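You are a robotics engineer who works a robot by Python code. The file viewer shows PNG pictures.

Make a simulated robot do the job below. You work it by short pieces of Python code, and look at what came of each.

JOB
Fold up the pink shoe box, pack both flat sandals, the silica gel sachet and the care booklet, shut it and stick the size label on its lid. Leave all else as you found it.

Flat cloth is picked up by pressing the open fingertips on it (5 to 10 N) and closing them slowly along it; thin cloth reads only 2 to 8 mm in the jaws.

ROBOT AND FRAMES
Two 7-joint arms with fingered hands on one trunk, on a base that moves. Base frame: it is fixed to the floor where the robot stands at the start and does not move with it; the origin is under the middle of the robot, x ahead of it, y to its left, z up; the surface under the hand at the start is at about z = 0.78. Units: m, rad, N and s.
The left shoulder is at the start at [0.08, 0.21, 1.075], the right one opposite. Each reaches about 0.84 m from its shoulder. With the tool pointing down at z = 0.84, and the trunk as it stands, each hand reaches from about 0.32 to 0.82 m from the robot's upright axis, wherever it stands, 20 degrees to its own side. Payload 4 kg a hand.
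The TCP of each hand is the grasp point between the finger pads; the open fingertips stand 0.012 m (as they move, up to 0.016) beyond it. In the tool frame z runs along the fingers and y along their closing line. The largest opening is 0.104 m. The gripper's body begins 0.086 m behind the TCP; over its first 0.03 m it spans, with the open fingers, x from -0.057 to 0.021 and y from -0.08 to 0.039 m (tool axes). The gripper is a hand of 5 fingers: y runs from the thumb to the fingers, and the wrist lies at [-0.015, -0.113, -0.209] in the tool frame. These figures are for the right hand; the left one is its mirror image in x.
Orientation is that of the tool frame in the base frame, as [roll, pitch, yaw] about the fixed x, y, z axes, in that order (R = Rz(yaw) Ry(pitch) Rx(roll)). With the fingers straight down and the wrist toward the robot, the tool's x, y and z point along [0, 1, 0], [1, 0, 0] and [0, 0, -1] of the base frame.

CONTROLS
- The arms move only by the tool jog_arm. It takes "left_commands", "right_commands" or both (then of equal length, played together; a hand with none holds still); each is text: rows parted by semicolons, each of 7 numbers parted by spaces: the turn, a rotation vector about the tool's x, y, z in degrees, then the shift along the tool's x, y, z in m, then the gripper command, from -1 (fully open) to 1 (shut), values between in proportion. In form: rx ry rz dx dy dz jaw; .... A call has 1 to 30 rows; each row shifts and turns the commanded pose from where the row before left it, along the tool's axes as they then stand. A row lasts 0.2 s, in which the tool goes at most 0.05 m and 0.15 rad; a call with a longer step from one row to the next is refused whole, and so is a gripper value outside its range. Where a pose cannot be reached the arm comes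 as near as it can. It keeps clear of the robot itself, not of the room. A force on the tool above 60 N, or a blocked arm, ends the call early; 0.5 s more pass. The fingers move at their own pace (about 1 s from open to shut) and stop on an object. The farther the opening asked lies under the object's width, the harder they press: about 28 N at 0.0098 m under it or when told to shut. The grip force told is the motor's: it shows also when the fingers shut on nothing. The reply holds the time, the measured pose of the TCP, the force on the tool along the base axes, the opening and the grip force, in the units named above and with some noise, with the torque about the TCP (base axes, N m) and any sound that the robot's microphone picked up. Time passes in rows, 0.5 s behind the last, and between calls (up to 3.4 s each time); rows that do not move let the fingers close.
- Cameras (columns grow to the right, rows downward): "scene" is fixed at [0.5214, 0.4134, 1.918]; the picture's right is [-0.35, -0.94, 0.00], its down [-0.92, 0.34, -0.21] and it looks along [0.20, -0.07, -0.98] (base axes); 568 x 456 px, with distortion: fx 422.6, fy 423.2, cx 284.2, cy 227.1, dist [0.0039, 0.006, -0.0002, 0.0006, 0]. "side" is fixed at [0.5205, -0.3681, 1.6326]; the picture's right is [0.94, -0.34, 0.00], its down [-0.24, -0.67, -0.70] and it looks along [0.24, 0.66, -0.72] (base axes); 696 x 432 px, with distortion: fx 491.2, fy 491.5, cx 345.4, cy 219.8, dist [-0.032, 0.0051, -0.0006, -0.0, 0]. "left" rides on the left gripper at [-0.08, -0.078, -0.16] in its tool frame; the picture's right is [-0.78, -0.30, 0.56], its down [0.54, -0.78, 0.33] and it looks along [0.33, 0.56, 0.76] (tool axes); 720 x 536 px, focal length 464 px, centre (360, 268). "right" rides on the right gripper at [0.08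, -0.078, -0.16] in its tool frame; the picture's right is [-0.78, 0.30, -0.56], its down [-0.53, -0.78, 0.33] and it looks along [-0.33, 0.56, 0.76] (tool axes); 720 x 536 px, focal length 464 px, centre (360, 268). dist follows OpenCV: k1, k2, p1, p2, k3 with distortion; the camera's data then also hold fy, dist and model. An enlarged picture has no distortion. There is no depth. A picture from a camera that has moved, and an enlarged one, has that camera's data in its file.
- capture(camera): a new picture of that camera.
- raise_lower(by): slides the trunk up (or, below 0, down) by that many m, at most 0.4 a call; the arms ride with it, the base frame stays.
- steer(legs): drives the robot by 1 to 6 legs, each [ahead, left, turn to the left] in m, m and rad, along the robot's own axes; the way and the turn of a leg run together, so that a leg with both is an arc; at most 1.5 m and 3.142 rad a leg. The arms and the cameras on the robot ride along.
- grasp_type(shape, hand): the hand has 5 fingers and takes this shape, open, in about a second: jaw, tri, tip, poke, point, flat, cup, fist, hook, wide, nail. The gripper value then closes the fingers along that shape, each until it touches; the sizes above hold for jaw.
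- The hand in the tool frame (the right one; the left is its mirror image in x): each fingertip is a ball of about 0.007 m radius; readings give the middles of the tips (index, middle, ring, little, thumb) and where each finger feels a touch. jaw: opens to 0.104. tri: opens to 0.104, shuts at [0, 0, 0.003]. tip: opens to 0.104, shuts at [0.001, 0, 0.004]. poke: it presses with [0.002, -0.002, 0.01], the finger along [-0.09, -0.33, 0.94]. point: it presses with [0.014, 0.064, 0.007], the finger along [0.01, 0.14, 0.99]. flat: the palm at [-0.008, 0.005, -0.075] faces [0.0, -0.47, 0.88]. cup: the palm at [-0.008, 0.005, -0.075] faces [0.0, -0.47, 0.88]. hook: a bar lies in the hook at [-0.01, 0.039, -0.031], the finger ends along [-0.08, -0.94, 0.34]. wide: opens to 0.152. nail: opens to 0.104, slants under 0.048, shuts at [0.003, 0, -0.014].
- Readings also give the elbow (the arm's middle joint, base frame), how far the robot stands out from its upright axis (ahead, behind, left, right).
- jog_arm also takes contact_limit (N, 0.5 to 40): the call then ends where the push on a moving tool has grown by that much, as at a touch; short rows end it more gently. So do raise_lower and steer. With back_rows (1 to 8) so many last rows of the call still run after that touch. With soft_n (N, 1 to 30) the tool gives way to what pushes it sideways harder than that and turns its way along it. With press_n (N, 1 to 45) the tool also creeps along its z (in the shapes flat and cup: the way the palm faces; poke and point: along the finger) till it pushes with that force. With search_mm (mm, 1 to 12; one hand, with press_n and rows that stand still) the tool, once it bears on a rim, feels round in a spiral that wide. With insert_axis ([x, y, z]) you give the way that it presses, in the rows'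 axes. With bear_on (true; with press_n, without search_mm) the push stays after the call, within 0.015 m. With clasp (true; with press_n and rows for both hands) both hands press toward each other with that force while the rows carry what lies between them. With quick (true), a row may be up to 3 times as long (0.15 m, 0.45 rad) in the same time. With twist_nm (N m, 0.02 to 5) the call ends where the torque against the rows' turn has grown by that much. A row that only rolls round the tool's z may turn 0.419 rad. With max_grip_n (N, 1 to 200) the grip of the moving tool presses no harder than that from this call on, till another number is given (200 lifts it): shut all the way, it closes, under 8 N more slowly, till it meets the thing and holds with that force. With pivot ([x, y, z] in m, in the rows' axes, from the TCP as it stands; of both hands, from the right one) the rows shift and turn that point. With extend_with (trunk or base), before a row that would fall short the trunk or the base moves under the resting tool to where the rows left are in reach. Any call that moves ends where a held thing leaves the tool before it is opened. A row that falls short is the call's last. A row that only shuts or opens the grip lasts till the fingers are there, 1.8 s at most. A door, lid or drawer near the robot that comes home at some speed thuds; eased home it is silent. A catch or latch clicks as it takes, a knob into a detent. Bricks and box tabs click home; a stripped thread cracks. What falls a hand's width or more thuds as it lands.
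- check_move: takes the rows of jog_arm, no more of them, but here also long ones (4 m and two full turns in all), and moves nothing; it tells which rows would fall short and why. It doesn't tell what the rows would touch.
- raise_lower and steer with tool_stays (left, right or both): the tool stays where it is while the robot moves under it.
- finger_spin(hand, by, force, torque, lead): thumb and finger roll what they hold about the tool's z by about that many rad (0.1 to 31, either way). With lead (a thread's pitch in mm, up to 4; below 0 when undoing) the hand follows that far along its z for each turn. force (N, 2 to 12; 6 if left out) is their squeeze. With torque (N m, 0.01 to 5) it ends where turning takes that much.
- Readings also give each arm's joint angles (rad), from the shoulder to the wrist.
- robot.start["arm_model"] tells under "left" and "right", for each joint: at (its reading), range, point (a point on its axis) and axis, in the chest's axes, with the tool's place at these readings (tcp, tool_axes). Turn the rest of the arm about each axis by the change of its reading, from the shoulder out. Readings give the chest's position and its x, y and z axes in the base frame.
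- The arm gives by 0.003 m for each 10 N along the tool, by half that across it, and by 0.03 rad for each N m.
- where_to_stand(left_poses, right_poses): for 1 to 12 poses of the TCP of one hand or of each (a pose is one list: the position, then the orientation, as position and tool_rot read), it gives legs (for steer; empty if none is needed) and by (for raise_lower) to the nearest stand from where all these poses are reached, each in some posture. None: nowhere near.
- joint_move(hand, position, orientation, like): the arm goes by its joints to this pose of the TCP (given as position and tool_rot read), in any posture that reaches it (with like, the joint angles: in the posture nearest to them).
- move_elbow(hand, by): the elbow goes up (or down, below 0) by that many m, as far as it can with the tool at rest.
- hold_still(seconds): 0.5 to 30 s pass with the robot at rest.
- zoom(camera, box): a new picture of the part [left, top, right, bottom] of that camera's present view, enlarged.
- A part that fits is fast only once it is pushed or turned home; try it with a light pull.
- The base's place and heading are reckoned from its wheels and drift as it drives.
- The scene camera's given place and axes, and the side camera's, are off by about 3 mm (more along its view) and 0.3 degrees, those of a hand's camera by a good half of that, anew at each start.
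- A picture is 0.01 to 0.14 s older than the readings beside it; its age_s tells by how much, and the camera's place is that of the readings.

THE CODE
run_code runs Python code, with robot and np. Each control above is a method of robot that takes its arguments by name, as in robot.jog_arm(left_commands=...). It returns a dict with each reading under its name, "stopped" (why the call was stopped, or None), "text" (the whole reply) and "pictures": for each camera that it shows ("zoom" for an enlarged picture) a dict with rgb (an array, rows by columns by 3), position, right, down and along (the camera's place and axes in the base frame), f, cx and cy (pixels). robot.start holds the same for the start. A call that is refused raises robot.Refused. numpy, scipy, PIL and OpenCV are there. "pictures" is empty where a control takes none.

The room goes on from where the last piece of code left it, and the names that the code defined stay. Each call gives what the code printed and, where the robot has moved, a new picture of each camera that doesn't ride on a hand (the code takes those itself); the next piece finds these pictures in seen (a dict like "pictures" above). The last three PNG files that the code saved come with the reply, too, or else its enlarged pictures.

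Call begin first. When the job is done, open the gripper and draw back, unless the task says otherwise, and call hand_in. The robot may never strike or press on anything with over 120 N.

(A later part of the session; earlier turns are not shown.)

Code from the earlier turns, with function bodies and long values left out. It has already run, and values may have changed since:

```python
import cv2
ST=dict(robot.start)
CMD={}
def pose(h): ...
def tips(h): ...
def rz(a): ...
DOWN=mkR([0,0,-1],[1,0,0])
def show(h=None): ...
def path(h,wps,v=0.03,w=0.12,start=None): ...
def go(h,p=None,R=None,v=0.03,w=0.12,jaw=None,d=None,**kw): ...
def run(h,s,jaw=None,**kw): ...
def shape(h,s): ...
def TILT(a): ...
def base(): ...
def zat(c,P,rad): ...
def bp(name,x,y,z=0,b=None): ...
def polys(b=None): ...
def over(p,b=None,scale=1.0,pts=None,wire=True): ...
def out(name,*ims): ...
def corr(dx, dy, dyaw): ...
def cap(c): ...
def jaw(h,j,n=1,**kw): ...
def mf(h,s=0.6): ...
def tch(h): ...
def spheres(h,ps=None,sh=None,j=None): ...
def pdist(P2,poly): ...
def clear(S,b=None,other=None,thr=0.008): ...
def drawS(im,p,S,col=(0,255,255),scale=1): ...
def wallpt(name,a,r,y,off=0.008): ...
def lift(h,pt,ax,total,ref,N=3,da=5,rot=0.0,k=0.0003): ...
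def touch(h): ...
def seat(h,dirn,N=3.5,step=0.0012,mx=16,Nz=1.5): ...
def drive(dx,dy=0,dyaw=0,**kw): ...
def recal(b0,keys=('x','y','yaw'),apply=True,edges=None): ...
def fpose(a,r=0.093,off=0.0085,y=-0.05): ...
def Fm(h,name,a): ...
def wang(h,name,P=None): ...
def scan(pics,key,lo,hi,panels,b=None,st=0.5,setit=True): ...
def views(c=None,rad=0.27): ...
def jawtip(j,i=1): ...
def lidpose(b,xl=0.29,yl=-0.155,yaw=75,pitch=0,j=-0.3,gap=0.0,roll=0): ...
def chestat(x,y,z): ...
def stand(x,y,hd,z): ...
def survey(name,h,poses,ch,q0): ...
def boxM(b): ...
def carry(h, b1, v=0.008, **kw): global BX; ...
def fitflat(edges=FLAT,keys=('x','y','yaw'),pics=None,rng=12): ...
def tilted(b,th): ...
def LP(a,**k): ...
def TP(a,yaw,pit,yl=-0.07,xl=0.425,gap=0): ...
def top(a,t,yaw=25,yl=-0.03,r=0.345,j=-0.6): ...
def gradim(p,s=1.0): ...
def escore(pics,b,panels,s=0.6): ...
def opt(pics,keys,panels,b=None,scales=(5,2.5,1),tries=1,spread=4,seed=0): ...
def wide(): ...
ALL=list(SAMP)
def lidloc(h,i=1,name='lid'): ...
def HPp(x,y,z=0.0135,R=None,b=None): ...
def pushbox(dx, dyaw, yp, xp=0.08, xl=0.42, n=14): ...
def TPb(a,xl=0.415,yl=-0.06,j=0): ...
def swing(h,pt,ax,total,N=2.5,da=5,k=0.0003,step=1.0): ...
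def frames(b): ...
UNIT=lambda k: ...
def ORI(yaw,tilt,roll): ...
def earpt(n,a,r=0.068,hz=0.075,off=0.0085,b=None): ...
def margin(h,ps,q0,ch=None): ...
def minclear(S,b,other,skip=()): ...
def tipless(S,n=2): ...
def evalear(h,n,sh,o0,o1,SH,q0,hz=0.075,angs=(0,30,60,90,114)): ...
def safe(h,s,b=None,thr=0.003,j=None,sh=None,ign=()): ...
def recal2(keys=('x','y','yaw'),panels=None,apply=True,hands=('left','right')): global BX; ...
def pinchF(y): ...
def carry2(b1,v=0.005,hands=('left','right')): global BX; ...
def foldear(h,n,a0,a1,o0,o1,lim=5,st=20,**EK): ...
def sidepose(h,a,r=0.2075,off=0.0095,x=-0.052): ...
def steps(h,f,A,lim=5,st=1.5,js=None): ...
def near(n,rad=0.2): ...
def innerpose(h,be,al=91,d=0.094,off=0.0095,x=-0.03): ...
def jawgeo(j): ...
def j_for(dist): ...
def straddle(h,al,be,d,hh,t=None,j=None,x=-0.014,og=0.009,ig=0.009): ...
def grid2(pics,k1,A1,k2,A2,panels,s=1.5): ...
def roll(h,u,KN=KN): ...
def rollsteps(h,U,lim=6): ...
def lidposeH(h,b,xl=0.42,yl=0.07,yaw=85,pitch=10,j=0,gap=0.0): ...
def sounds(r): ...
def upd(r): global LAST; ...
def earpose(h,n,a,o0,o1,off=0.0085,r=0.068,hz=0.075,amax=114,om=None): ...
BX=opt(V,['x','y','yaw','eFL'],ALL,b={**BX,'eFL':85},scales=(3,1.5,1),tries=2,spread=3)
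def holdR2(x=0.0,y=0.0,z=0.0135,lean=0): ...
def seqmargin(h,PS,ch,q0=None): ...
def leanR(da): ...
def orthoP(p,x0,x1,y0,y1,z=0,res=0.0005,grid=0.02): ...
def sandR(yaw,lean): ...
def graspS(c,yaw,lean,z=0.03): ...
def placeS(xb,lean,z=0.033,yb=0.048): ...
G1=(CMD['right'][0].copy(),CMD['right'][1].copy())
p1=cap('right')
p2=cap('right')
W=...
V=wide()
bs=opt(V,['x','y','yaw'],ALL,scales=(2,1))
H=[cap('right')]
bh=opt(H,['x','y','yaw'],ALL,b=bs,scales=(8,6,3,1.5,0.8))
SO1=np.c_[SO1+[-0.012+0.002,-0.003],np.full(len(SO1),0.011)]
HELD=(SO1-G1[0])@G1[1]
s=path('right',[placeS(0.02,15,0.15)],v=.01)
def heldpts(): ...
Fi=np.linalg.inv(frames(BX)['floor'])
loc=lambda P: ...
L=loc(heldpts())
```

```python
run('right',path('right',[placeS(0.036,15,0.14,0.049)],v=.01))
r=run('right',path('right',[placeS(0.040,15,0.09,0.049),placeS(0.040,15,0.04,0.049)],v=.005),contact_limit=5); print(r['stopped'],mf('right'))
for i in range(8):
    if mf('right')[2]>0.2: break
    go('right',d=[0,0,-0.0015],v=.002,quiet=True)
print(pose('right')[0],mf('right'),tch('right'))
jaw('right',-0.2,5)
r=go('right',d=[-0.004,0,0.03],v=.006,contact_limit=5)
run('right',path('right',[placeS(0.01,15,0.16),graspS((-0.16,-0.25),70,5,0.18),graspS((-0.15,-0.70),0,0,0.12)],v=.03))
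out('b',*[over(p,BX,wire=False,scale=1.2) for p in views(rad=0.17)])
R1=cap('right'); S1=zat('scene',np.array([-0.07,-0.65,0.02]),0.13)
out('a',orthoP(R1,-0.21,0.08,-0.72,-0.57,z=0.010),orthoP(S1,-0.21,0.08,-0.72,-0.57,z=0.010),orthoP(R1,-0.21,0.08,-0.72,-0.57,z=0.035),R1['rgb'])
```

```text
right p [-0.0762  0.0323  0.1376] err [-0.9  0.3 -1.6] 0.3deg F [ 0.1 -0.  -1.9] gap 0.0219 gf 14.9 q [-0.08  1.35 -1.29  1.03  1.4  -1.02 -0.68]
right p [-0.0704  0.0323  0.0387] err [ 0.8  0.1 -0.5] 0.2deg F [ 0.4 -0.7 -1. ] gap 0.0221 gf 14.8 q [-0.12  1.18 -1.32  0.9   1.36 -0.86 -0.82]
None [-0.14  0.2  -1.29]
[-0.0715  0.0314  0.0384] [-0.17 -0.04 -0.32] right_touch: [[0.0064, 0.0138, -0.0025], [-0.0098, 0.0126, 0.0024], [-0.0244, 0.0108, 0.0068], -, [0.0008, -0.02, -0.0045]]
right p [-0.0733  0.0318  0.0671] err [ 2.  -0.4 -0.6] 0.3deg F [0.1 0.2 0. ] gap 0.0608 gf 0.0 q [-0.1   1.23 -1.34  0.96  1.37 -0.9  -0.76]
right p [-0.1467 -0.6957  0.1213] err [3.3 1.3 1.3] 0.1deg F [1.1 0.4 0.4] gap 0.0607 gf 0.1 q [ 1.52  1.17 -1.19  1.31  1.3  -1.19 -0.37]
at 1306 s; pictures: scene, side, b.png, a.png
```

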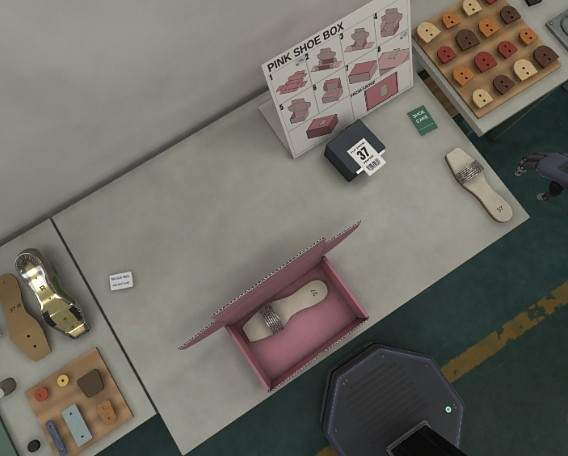

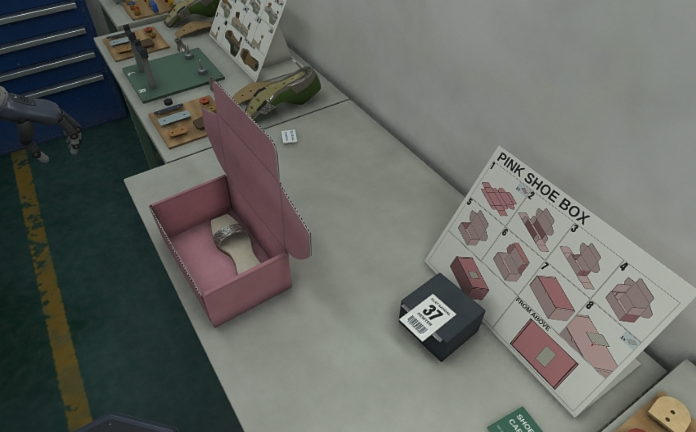

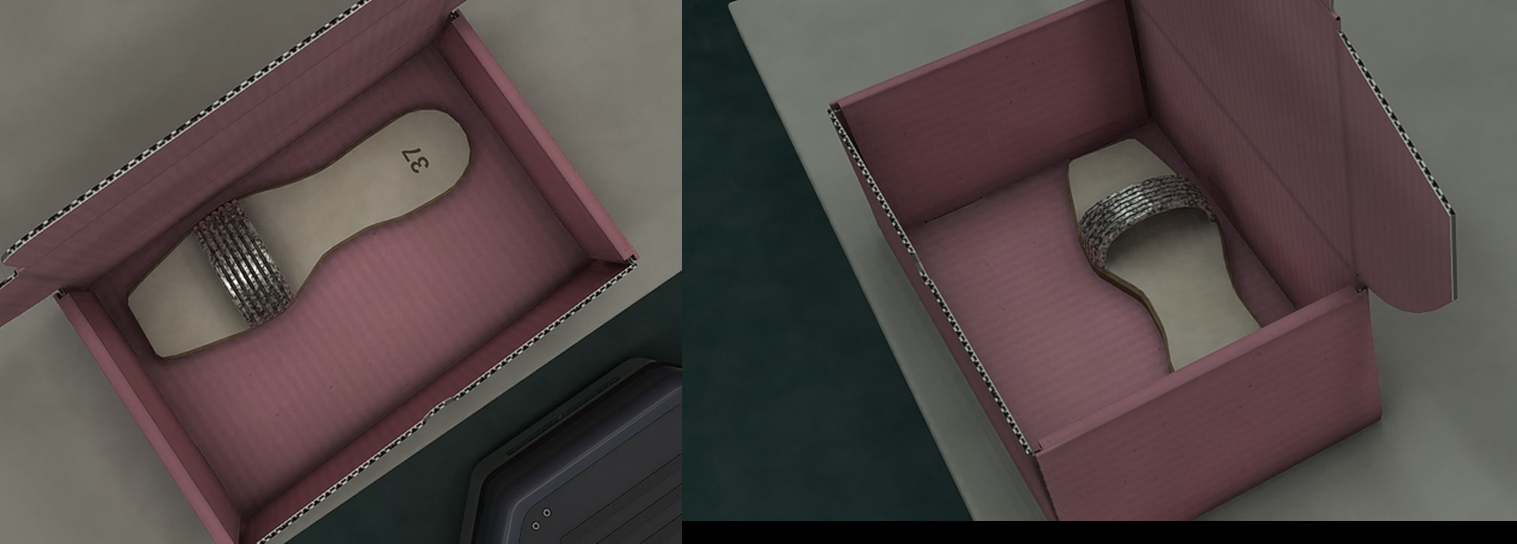

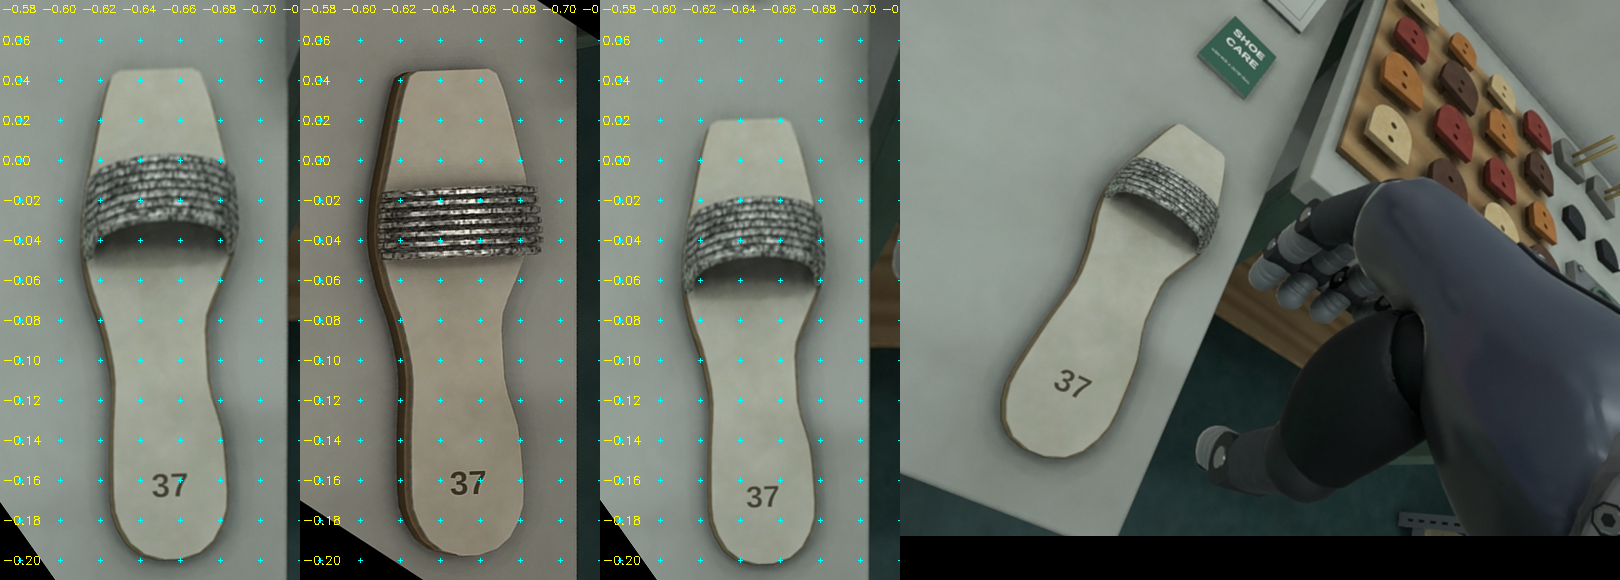

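```python
jaw('right',-0.3,1)
C2=(-0.034,-0.649)
s=path('right',[graspS(C2,1.6,5,0.09)],v=.03); run('right',s)
r=run('right',path('right',[graspS(C2,1.6,5,0.028)],v=.008),contact_limit=6); print(r['stopped'])
jaw('right',1,7,max_grip_n=15); show('right'); print(mf('right'),tch('right'))
G2=(CMD['right'][0].copy(),CMD['right'][1].copy())
go('right',d=[0,0,0.03],v=.005); F=mf('right'); print(F,tch('right')); p1=cap('right')
assert F[2]<-0.8
go('right',d=[0,0,0.11],v=.015)
W=[graspS((-0.12,-0.47),25,5,0.17),graspS((-0.16,-0.25),80,5,0.17),graspS((-0.15,0.0),92,5,0.165),placeS(-0.04,5,0.15)]
s=path('right',W,v=.025,w=.09); assert safe('right',s); run('right',s); print(mf('right'),tch('right'))
SO2=np.array([(0.045,-0.626),(0.046,-0.666),(0.0,-0.682),(-0.03,-0.686),(-0.05,-0.684),(-0.085,-0.673),(-0.11,-0.674),(-0.14,-0.682),(-0.17,-0.683),(-0.19,-0.674),(-0.198,-0.655),(-0.19,-0.635),(-0.17,-0.626),(-0.115,-0.627),(-0.08,-0.623),(-0.04,-0.613),(0.0,-0.618)])
HELD=(np.c_[SO2,np.full(len(SO2),0.011)]-G2[0])@G2[1]
L=loc(heldpts()); print(L.min(0),L.max(0))
out('b',*[over(p,BX,pts=heldpts(),wire=False,scale=1.4) for p in views(rad=0.17)]); out('a',over(cap('right'),BX,pts=heldpts()))
```

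```text
right p [-0.0318 -0.6465  0.0921] err [ 2.3 -0.5  2.4] 0.2deg F [0.3 0.3 0.3] gap 0.0657 gf 0.2 q [ 1.16  1.22 -1.25  1.1   1.15 -1.02 -0.22]
right p [-0.0317 -0.6462  0.0268] err [ 2.4 -0.2 -0.9] 0.2deg F [-0.2 -0.5  0.5] gap 0.0657 gf 0.1 q [ 1.14  1.11 -1.3   1.02  1.12 -0.9  -0.28]
None
right p [-0.0316 -0.6462  0.0268] err [ 2.5 -0.2 -0.9] 0.3deg F [ 0.7  0.1 -0.2] gap 0.0225 gf 15.1 q [ 1.15  1.11 -1.3   1.02  1.12 -0.89 -0.28]
[ 0.09  0.01 -0.11] right_touch: [[0.0074, 0.0154, -0.0031], [-0.0113, 0.0139, -0.0013], [-0.0266, 0.0128, 0.0004], -, [0.0002, -0.0186, -0.0112]]
right p [-0.0337 -0.6466  0.0586] err [ 0.3 -0.5  0.9] 0.2deg F [-0.5  0.8 -1.5] gap 0.0244 gf 14.7 q [ 1.16  1.15 -1.27  1.06  1.12 -0.96 -0.25]
[-0.1   0.02 -1.23] right_touch: [[0.0058, 0.0145, -0.0037], [-0.0109, 0.0134, -0.0013], [-0.0272, 0.0128, -0.0001], -, [-0.0008, -0.0193, -0.0104]]
right p [-0.0324 -0.6461  0.1685] err [ 1.7 -0.1  0.8] 0.2deg F [ 0.  -0.3 -2.2] gap 0.0244 gf 15.3 q [ 1.16  1.35 -1.19  1.13  1.22 -1.15 -0.18]
right p [-0.1517  0.0266  0.1495] err [-0.4 -1.8 -0.2] 0.4deg F [ 0.1  0.1 -2. ] gap 0.0232 gf 14.6 q [-0.02  1.35 -1.3   1.23  1.47 -1.13 -0.48]
[ 0.27 -0.13 -1.37] right_touch: [[0.007, 0.0153, -0.0037], [-0.0115, 0.0128, -0.0013], [-0.0269, 0.0123, -0.0005], -, [0.0008, -0.0187, -0.0054]]
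[-0.0771 -0.1181  0.1319] [-0.0039  0.1256  0.1327]
at 1327 s; pictures: scene, side, b.png, a.png
```

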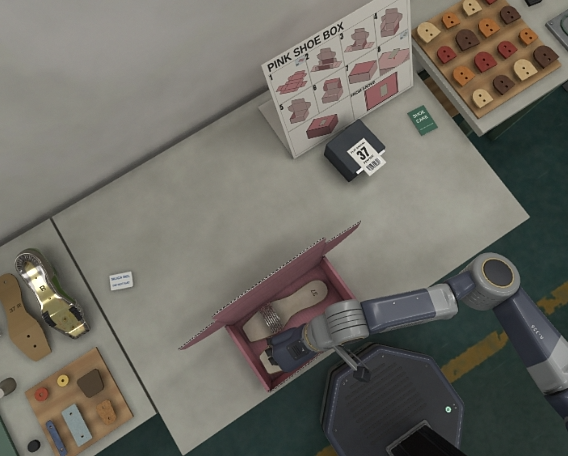

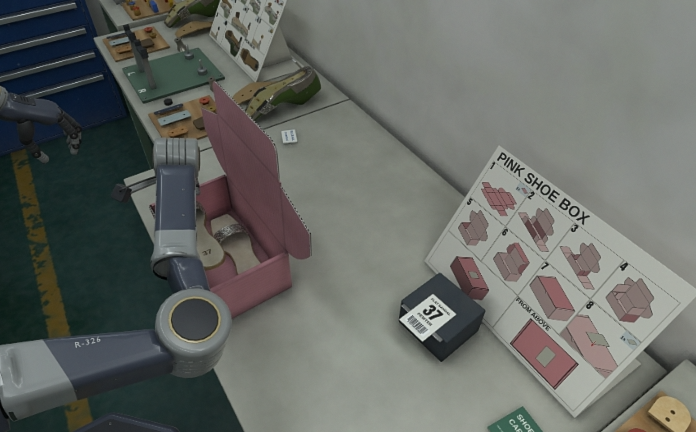

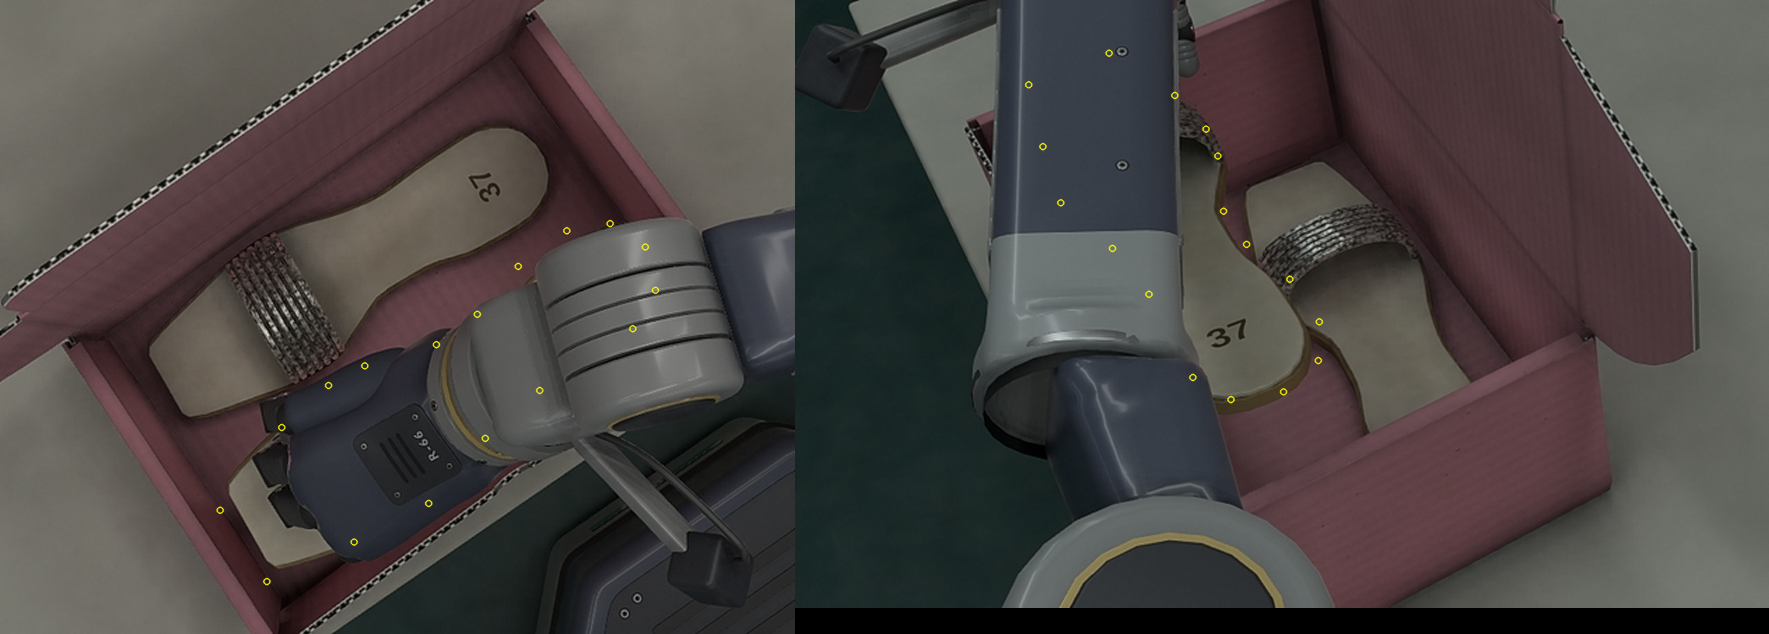

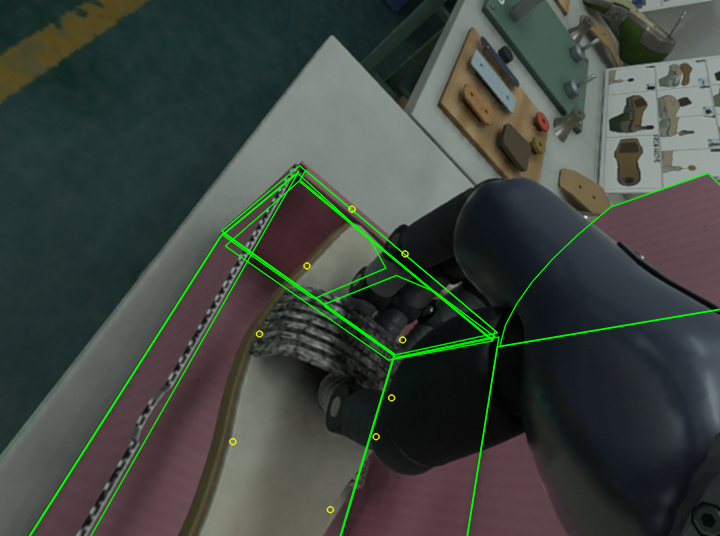

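```python
def placeS2(z): return graspS(bp('floor',-0.0385,0.0505,0),BX['yaw']+93,5,z)
run('right',path('right',[placeS2(0.145)],v=.01))
r=run('right',path('right',[placeS2(0.04)],v=.005),contact_limit=5); print(r['stopped'],mf('right'))
for i in range(10):
    F=mf('right'); print(F)
    if F[2]>-0.1: break
    go('right',d=[0,0,-0.0015],v=.002,quiet=True)
print(pose('right')[0],mf('right'),tch('right'))
jaw('right',-0.2,5)
r=go('right',d=[0,0,0.03],v=.006,contact_limit=5)
run('right',path('right',[placeS2(0.16),graspS((-0.2,-0.25),50,0,0.18),graspS((-0.15,-0.45),0,0,0.15)],v=.03))
S1=zat('scene',bp('floor',0,0,0.02),0.16)
V=wide(); b=opt(V,['x','y','yaw'],ALL,scales=(2,1,0.6)); BX.update(x=b['x'],y=b['y'],yaw=b['yaw'])
im=orthoP(S1,-0.22,0.01,-0.18,0.15,z=0.013)
for P in polys()['floor'],:
    Q=np.array([bp('floor',x,y,0) for x,y in((-0.088,-0.1335),(-0.088,0.1335),(0.088,0.1335),(0.088,-0.1335))])
    cv2.polylines(im,[np.c_[(0.15-Q[:,1])/0.0005,(0.01-Q[:,0])/0.0005].round().astype(np.int32)],True,(0,255,0),1)
out('a',im,views(rad=0.17)[1]['rgb'])
```

```text
right p [-0.1513  0.0296  0.1451] err [-1.4 -1.2  0.4] 0.2deg F [ 0.2  0.6 -1. ] gap 0.0232 gf 14.8 q [-0.04  1.35 -1.31  1.19  1.51 -1.12 -0.55]
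right p [-0.1494  0.0296  0.0395] err [ 0.4 -1.2 -0.2] 0.3deg F [-0.7  0.2 -1.8] gap 0.0224 gf 15.1 q [-0.05  1.16 -1.37  1.09  1.43 -0.97 -0.69]
None [-0.06 -0.11 -1.64]
[-0.1  -0.29 -1.31]
[ 0.02 -0.   -1.49]
[ 0.37  0.01 -1.56]
[-0.09  0.16 -1.15]
[-0.53 -0.18 -1.09]
[-0.21 -0.94  0.64]
[-0.1488  0.0313  0.0326] [ 0.29 -1.3   0.72] right_touch: [[0.0077, 0.0139, -0.0042], [-0.0115, 0.0124, -0.0018], [-0.0271, 0.0119, 0.0006], -, [0.0011, -0.0203, -0.0042]]
right p [-0.1497  0.0297  0.0624] err [ 0.1 -1.1  0.2] 0.4deg F [ 0.2 -0.  -0.1] gap 0.0607 gf 0.2 q [-0.05  1.2  -1.36  1.12  1.44 -1.   -0.66]
right p [-0.149  -0.4481  0.151 ] err [ 1.  -1.1  1. ] 0.3deg F [-0.6  0.1 -0.8] gap 0.0607 gf 0.0 q [ 1.34  1.21 -1.38  1.99  0.96 -1.33  0.55]
opt {'x': -0.1067, 'y': -0.0178, 'yaw': 2.0} [np.float64(7.25)]
at 1349 s; pictures: scene, side, a.png
```

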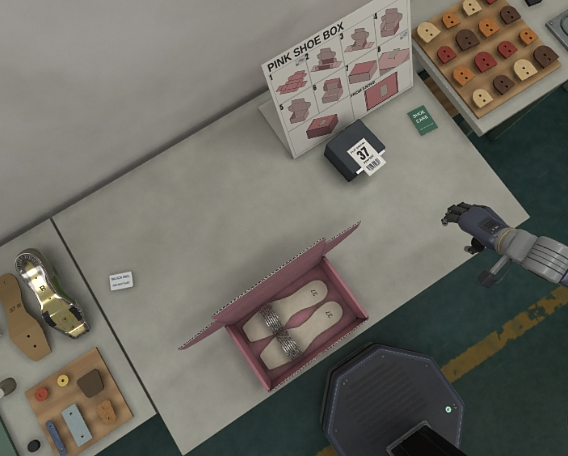

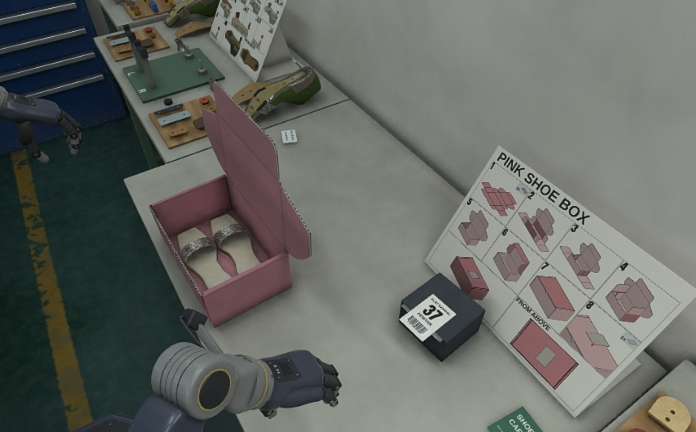

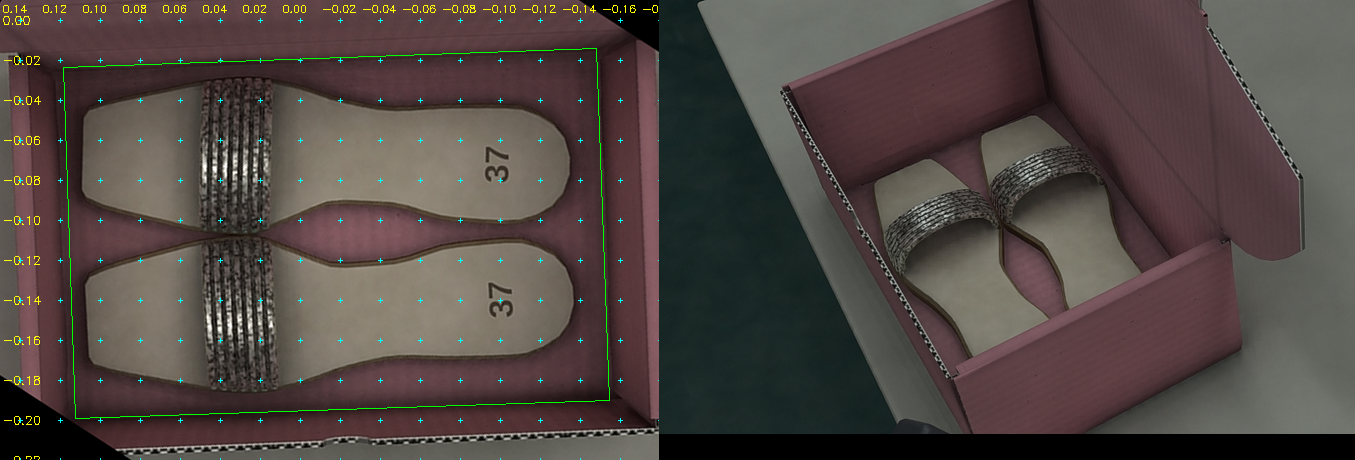

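```python
c=np.array([0.233,0.317,0.005]); A=[zat('scene',c,0.06),zat('side',c,0.06)]
out('a',*[orthoP(p,0.17,0.30,0.25,0.38,z=0.006,res=0.00025) for p in A])
def sachP(z,c=(0.233,0.317),yaw=-25): return (np.array([c[0],c[1],z]),rz(yaw)@DOWN)
PS=[(np.array([0.1,0.33,0.15]),rz(-25)@DOWN),sachP(0.1),sachP(0.012),sachP(0.15),(np.array([-0.12,0.3,0.18]),rz(-45)@DOWN),(bp('floor',-0.03,-0.01,0.16),rz(-60)@DOWN),(bp('floor',-0.03,-0.01,0.03),rz(-60)@DOWN)]
for bx,by,hd in ((-0.56,0.15,-0.5),(-0.56,0.2,-0.5),(-0.56,0.25,-0.7),(-0.58,0.25,-0.7),(-0.56,0.3,-0.7)):
    for z in (0.32,0.38): print(bx,by,hd,z,seqmargin('left',PS,stand(bx,by,hd,z)))
```

```text
-0.56 0.15 -0.5 0.32 [ 0.75 -1.   -1.   -1.    0.53  0.71  0.94]
-0.56 0.15 -0.5 0.38 [ 0.84 -1.   -1.   -1.    0.57  0.77  1.01]
-0.56 0.2 -0.5 0.32 [ 0.76 -1.   -1.   -1.    0.55  0.69  0.95]
-0.56 0.2 -0.5 0.38 [ 0.85 -1.   -1.   -1.    0.57  0.8   1.04]
-0.56 0.25 -0.7 0.32 [ 0.76 -1.   -1.   -1.    0.55  0.68  0.94]
-0.56 0.25 -0.7 0.38 [ 0.86 -1.   -1.   -1.    0.59  0.83  0.99]
-0.58 0.25 -0.7 0.32 [ 0.75 -1.   -1.   -1.    0.56  0.68  0.93]
-0.58 0.25 -0.7 0.38 [ 0.87 -1.   -1.   -1.    0.62  0.82  0.91]
-0.56 0.3 -0.7 0.32 [ 0.74 -1.   -1.   -1.    0.55  0.65  0.82]
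-0.56 0.3 -0.7 0.38 [ 0.86 -1.   -1.   -1.    0.61  0.79  0.72]
at 1349 s; pictures: a.png
```

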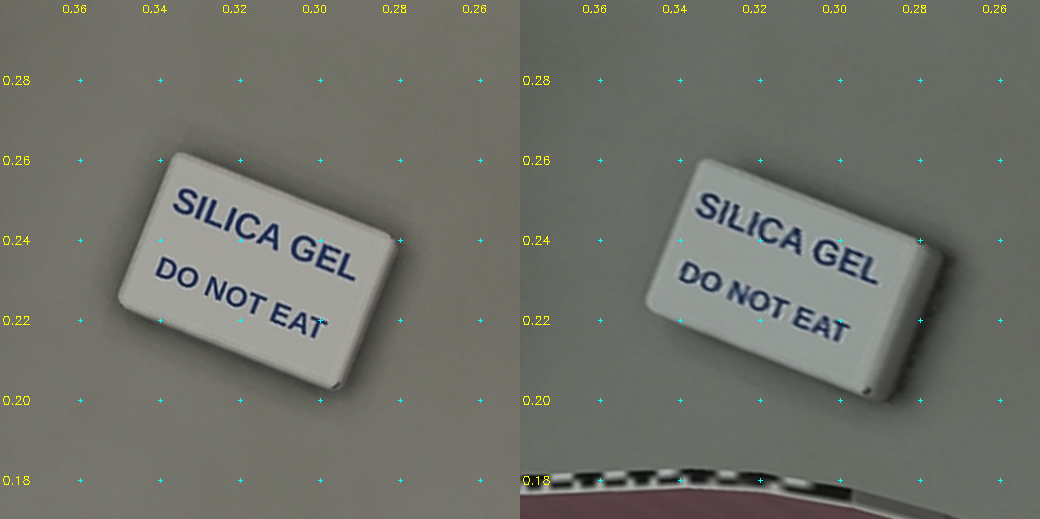

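```python
def sachP(z,c=(0.2325,0.3155),yaw=-22): return (np.array([c[0],c[1],z]),rz(yaw)@DOWN)
PS=[(np.array([0.1,0.33,0.15]),rz(-25)@DOWN),sachP(0.1),sachP(0.012),sachP(0.15),(np.array([-0.12,0.3,0.18]),rz(-45)@DOWN),(bp('floor',-0.03,-0.01,0.16),rz(-70)@DOWN),(bp('floor',-0.03,-0.01,0.03),rz(-70)@DOWN)]
for bx,by,hd in ((-0.56,0.15,-30),(-0.56,0.2,-30),(-0.56,0.22,-40),(-0.58,0.22,-45),(-0.56,0.3,-45)):
    for z in (0.32,0.38): print(bx,by,hd,z,seqmargin('left',PS,stand(bx,by,hd,z)))
```

```text
-0.56 0.15 -30 0.32 [0.49 0.82 0.76 0.73 0.12 0.64 0.67]
-0.56 0.15 -30 0.38 [0.48 0.8  0.65 0.81 0.11 0.58 0.76]
-0.56 0.2 -30 0.32 [0.57 0.84 0.8  0.75 0.22 0.68 0.81]
-0.56 0.2 -30 0.38 [0.56 0.83 0.69 0.83 0.17 0.65 0.89]
-0.56 0.22 -40 0.32 [0.38 0.68 0.7  0.66 0.08 0.62 0.72]
-0.56 0.22 -40 0.38 [0.38 0.71 0.75 0.72 0.03 0.55 0.8 ]
-0.58 0.22 -45 0.32 [0.33 0.63 0.65 0.64 0.04 0.58 0.7 ]
-0.58 0.22 -45 0.38 [ 0.34  0.67  0.71  0.69 -1.    0.54  0.78]
-0.56 0.3 -45 0.32 [0.4  0.68 0.69 0.66 0.17 0.66 0.87]
-0.56 0.3 -45 0.38 [0.4  0.71 0.74 0.72 0.13 0.61 0.88]
at 1349 s; pictures: none, as the robot has not moved
```

```python
x,y,hd=base()
go('right',np.array([x+0.30,y-0.33,0.22]),DOWN,v=.03)
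drive(-0.02,0.2-y,0)
x,y,hd=base(); drive(0,0,np.radians(-25)-hd)
x,y,hd=base(); drive(-0.575-x,0.2-y,0)
show()
jaw('left',-0.3,1)
s=path('left',[(np.array([-0.05,0.37,0.2]),rz(-22)@DOWN),(np.array([0.15,0.36,0.10]),rz(-22)@DOWN)],v=.03); assert safe('left',s); run('left',s)
p=cap('left'); out('a',orthoP(p,0.17,0.30,0.25,0.38,z=0.007,res=0.00025),p['rgb'])
```

```text
right p [-0.3137 -0.4737  0.2209] err [ 1.7 -0.2  0.9] 0.4deg F [ 0.4  0.1 -0.3] gap 0.0607 gf 0.0 q [ 1.83  1.09 -0.97  2.4   1.38 -1.71  0.32]
base [-0.6336  0.1979 -0.0064] None
base [-0.6354  0.1999 -0.4574] None
base [-0.5761  0.2028 -0.4544] None
left p [-0.1521  0.4035  0.2397] err [0. 0. 0.] 0.0deg F [0.5 0.6 0.1] gap 0.0396 gf 0.0 q [ 1.82  1.04 -0.78  2.29  1.43 -1.86  0.19]
right p [-0.4479 -0.2275  0.2213] err [0. 0. 0.] 0.0deg F [-0.   0.9  0.4] gap 0.0607 gf 0.1 q [ 1.82  1.09 -0.97  2.4   1.38 -1.71  0.32]
left p [0.1529 0.3625 0.101 ] err [2.9 2.5 1. ] 0.3deg F [ 0.4  0.3 -0.7] gap 0.0671 gf 0.0 q [ 1.11  1.08 -1.04  1.2   0.94 -1.18 -0.06]
at 1360 s; pictures: scene, side, a.png
```

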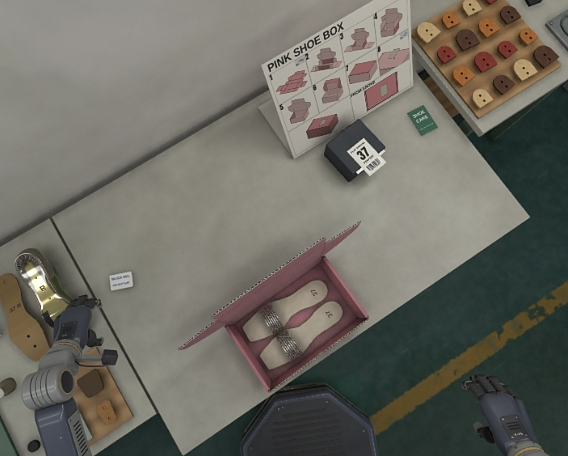

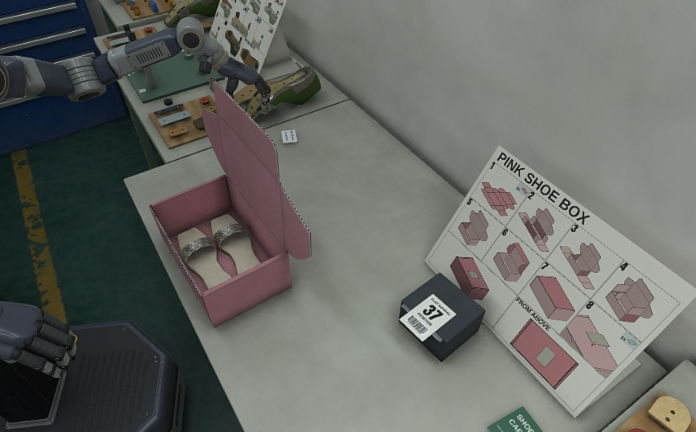

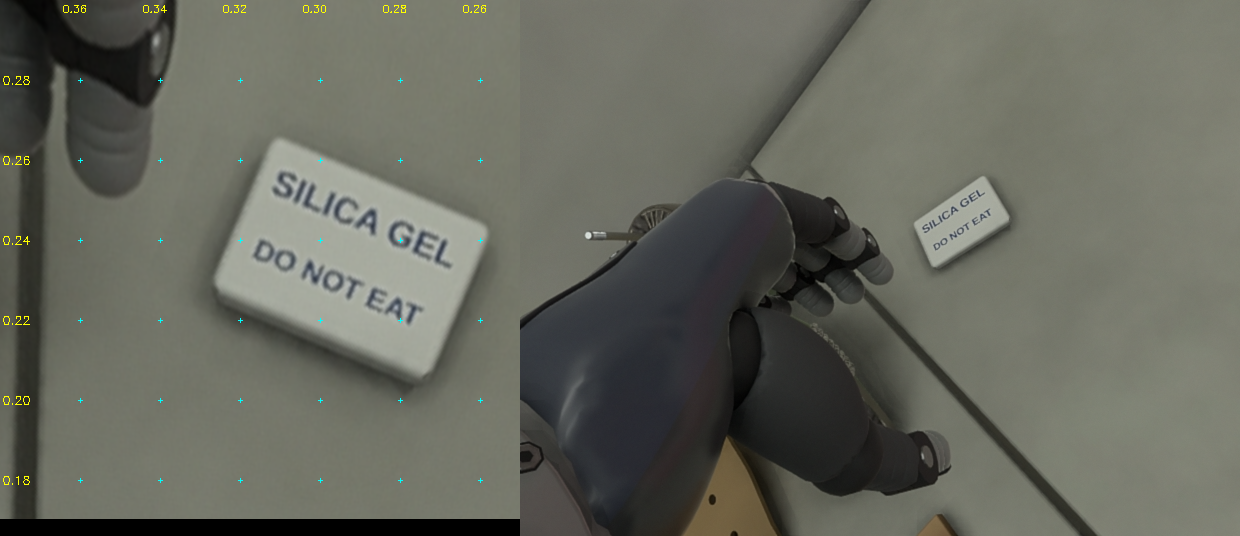

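```python
corr(0.003,-0.0235,0)
def sachP(z): R=rz(-22.3)@DOWN; return (np.array([0.2325,0.3155,z])-R@np.array([0.002,0,0]),R)
run('left',path('left',[sachP(0.06),sachP(0.022)],v=.015))
p=cap('left'); out('a',orthoP(p,0.17,0.30,0.25,0.38,z=0.007,res=0.00025),over(p,wire=False,pts=tips('left')))
print(tips('left'))
for i in range(12):
    go('left',d=[0,0,-0.001],v=.002,quiet=True); F=mf('left')
    if F[2]>1.2: break
show('left'); print(F,tch('left'))
```

```text
left p [0.2342 0.3147 0.0242] err [2.5 1.1 2.2] 0.2deg F [-0.2 -0.8  0.2] gap 0.0671 gf 0.1 q [ 0.7   1.15 -0.98  0.58  0.98 -0.86 -0.2 ]
[[0.2692 0.2939 0.0207]
 [0.2771 0.3095 0.0205]
 [0.2824 0.3246 0.0244]
 [0.291  0.3374 0.0371]
 [0.1956 0.3305 0.0217]]
left p [0.2324 0.3141 0.0121] err [0.6 0.5 2.1] 0.4deg F [0.2 0.7 1.7] gap 0.0677 gf 0.1 q [ 0.69  1.13 -0.98  0.56  0.98 -0.84 -0.22]
[0.31 0.27 1.29] left_touch: [-, [0.0071, 0.0408, 0.011], -, -, -]
at 1376 s; pictures: scene, side, a.png
```

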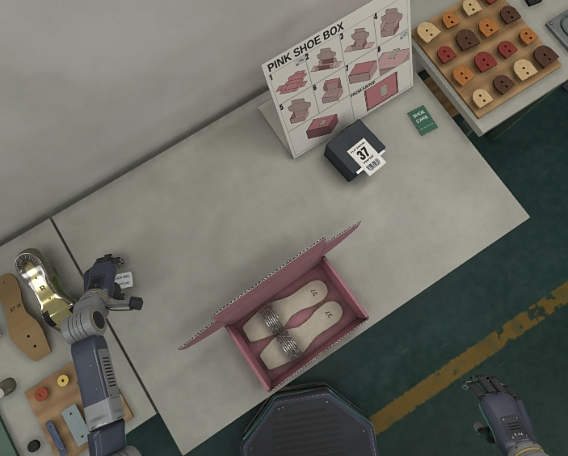

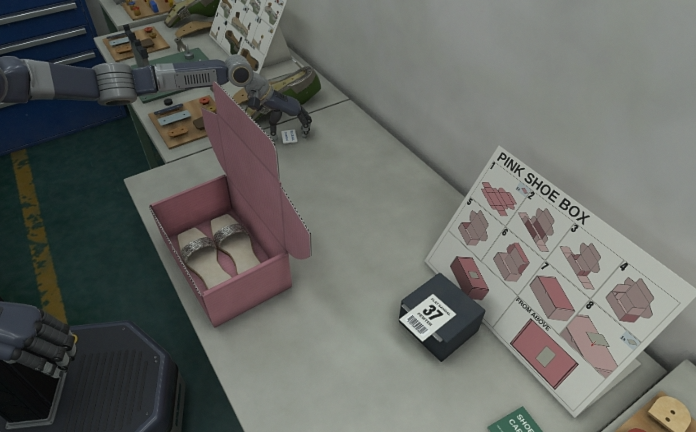

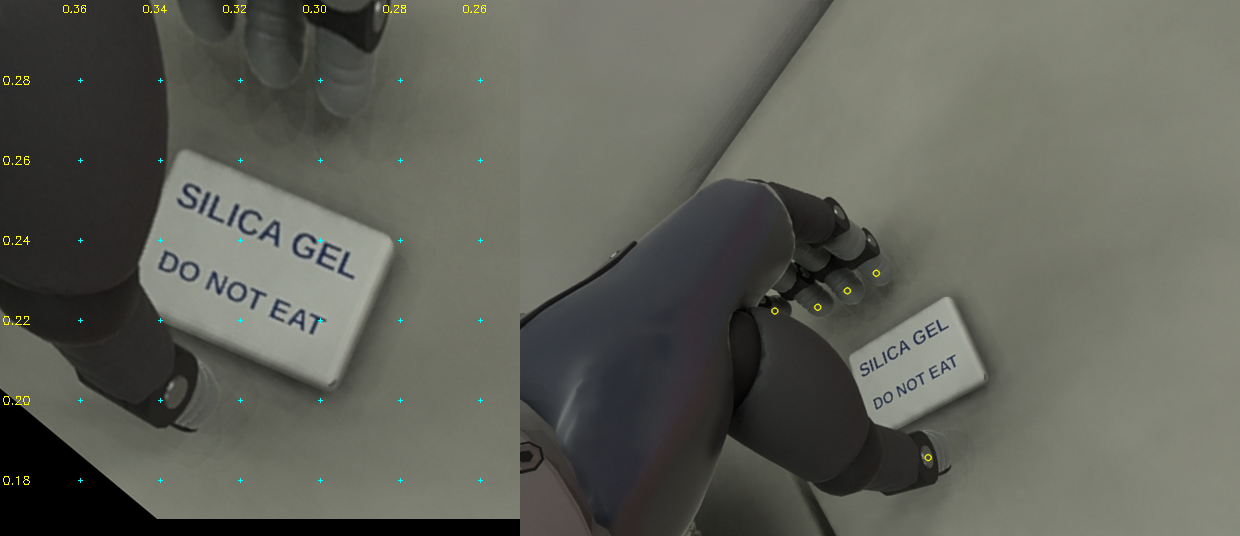

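```python
go('left',CMD['left'][0]+np.array([0,0,-0.0012]),rz(-22.3)@TILT(1.3),v=.002,quiet=True); print(mf('left'),tch('left'))
jaw('left',1,8,max_grip_n=7); show('left'); print(mf('left'),tch('left'))
p0=cap('left')
go('left',d=[0,0,0.02],v=.004); print(mf('left'),tch('left'))
out('a',p0['rgb'],cap('left')['rgb'])
```

```text
[0.74 0.05 4.29] left_touch: [-, -, -, -, [-0.0031, -0.046, 0.0115]]
left p [0.2315 0.3136 0.013 ] err [-0.2 -0.1  4.2] 0.2deg F [-1.1 -0.4  4.1] gap 0.0272 gf 7.2 q [ 0.7   1.12 -1.01  0.58  1.   -0.82 -0.21]
[-1.45  0.34  4.5 ] left_touch: [[-0.0064, 0.0079, 0.004], [0.0113, 0.0075, 0.004], [0.0274, 0.0072, 0.0046], -, [-0.001, -0.0341, 0.0062]]
left p [0.2337 0.3141 0.0302] err [2.  0.5 1.4] 0.1deg F [0.2 0.2 0.6] gap 0.0215 gf 7.2 q [ 0.72  1.14 -1.01  0.62  0.99 -0.85 -0.18]
[-0.37 -0.09 -0.15] left_touch: [[-0.0093, 0.0107, 0.0121], [0.0098, 0.0099, 0.0118], -, -, [0.0011, -0.027, 0.0042]]
at 1384 s; pictures: scene, side, a.png
```

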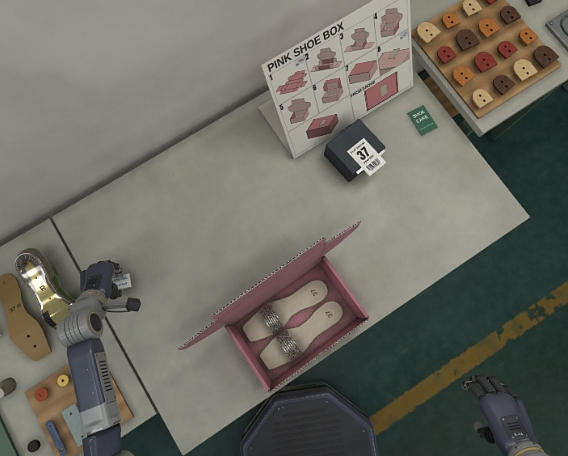

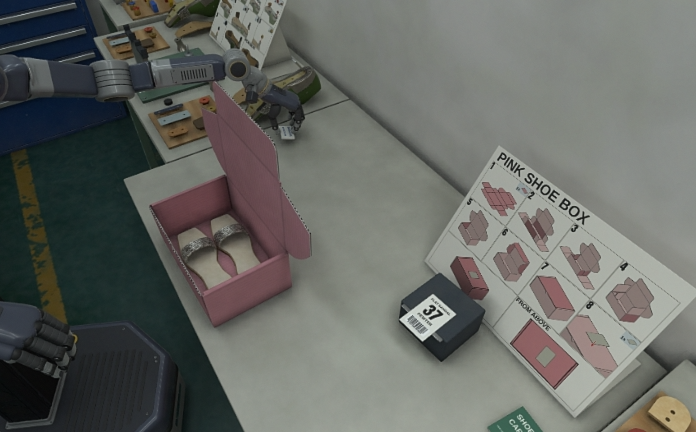

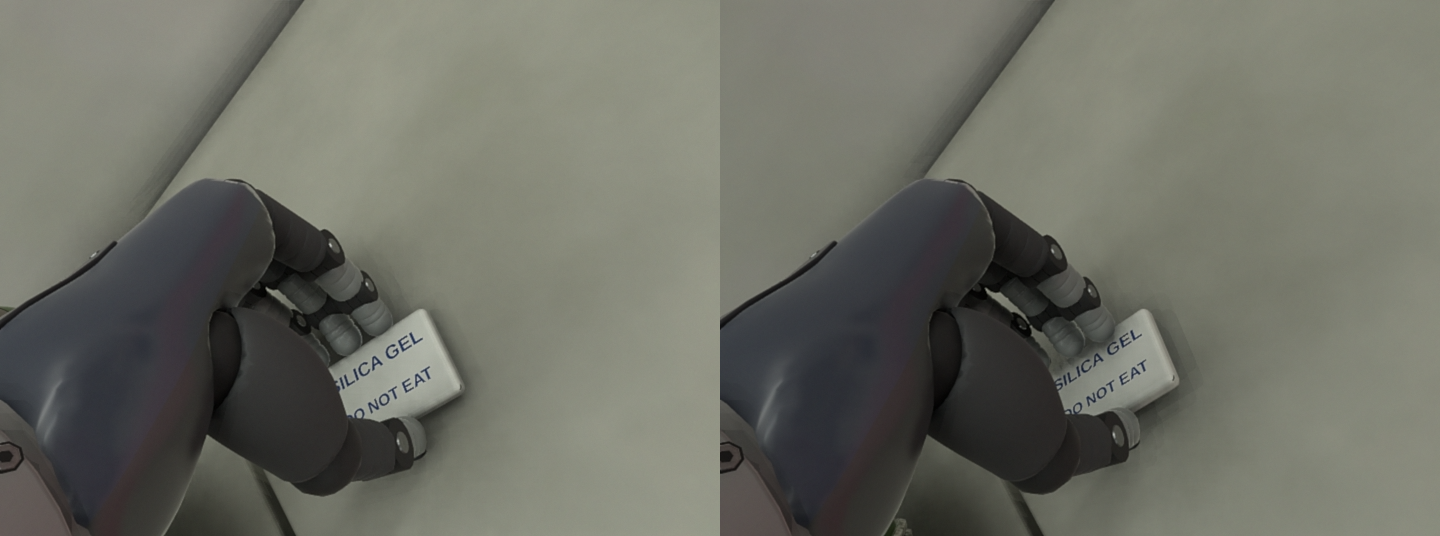

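```python
go('left',d=[0,0,-0.010],v=.003); print(mf('left'),tch('left'))
jaw('left',-0.3,5,max_grip_n=7)
go('left',d=[0,0,0.05],v=.015)
shape('left','nail')
for j in (0.0,0.1,0.2):
    jaw('left',j,3); p,R=pose('left'); print(j,ST['left_finger_gap'],np.round((tips('left')-p)@R,4).tolist())
p=cap('left'); out('a',orthoP(p,0.17,0.30,0.25,0.38,z=0.007,res=0.00025),over(p,wire=False,pts=tips('left')))
```

```text
left p [0.2332 0.312  0.0201] err [ 1.5 -1.7  1.3] 0.2deg F [-0.3 -0.3  0.4] gap 0.0207 gf 6.9 q [ 0.71  1.13 -1.    0.6   0.99 -0.83 -0.2 ]
[-0.31 -0.05 -0.05] left_touch: [-, [0.0077, 0.0135, 0.0129], -, -, [0.0, -0.0247, 0.0043]]
left p [0.2312 0.3144 0.0702] err [-0.5  0.8  1.4] 0.2deg F [-0.  -0.2  0.7] gap 0.0672 gf 0.0 q [ 0.75  1.18 -0.99  0.7   0.97 -0.95 -0.13]
0.0 0.0527 [[0.0007, 0.0322, -0.0117], [0.0092, -0.0033, -0.0479], [0.0249, -0.0072, -0.056], [0.0367, -0.0079, -0.062], [-0.0001, -0.0343, -0.0112]]
0.1 0.046 [[-0.0013, 0.0296, -0.0135], [0.0085, -0.0035, -0.048], [0.0249, -0.0072, -0.056], [0.036, -0.0079, -0.0626], [-0.0011, -0.0309, -0.0137]]
0.2 0.0415 [[-0.0003, 0.0275, -0.0134], [0.0091, -0.0038, -0.0468], [0.0249, -0.0072, -0.056], [0.0358, -0.0082, -0.0626], [-0.0013, -0.0285, -0.0154]]
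at 1394 s; pictures: scene, side, a.png
```

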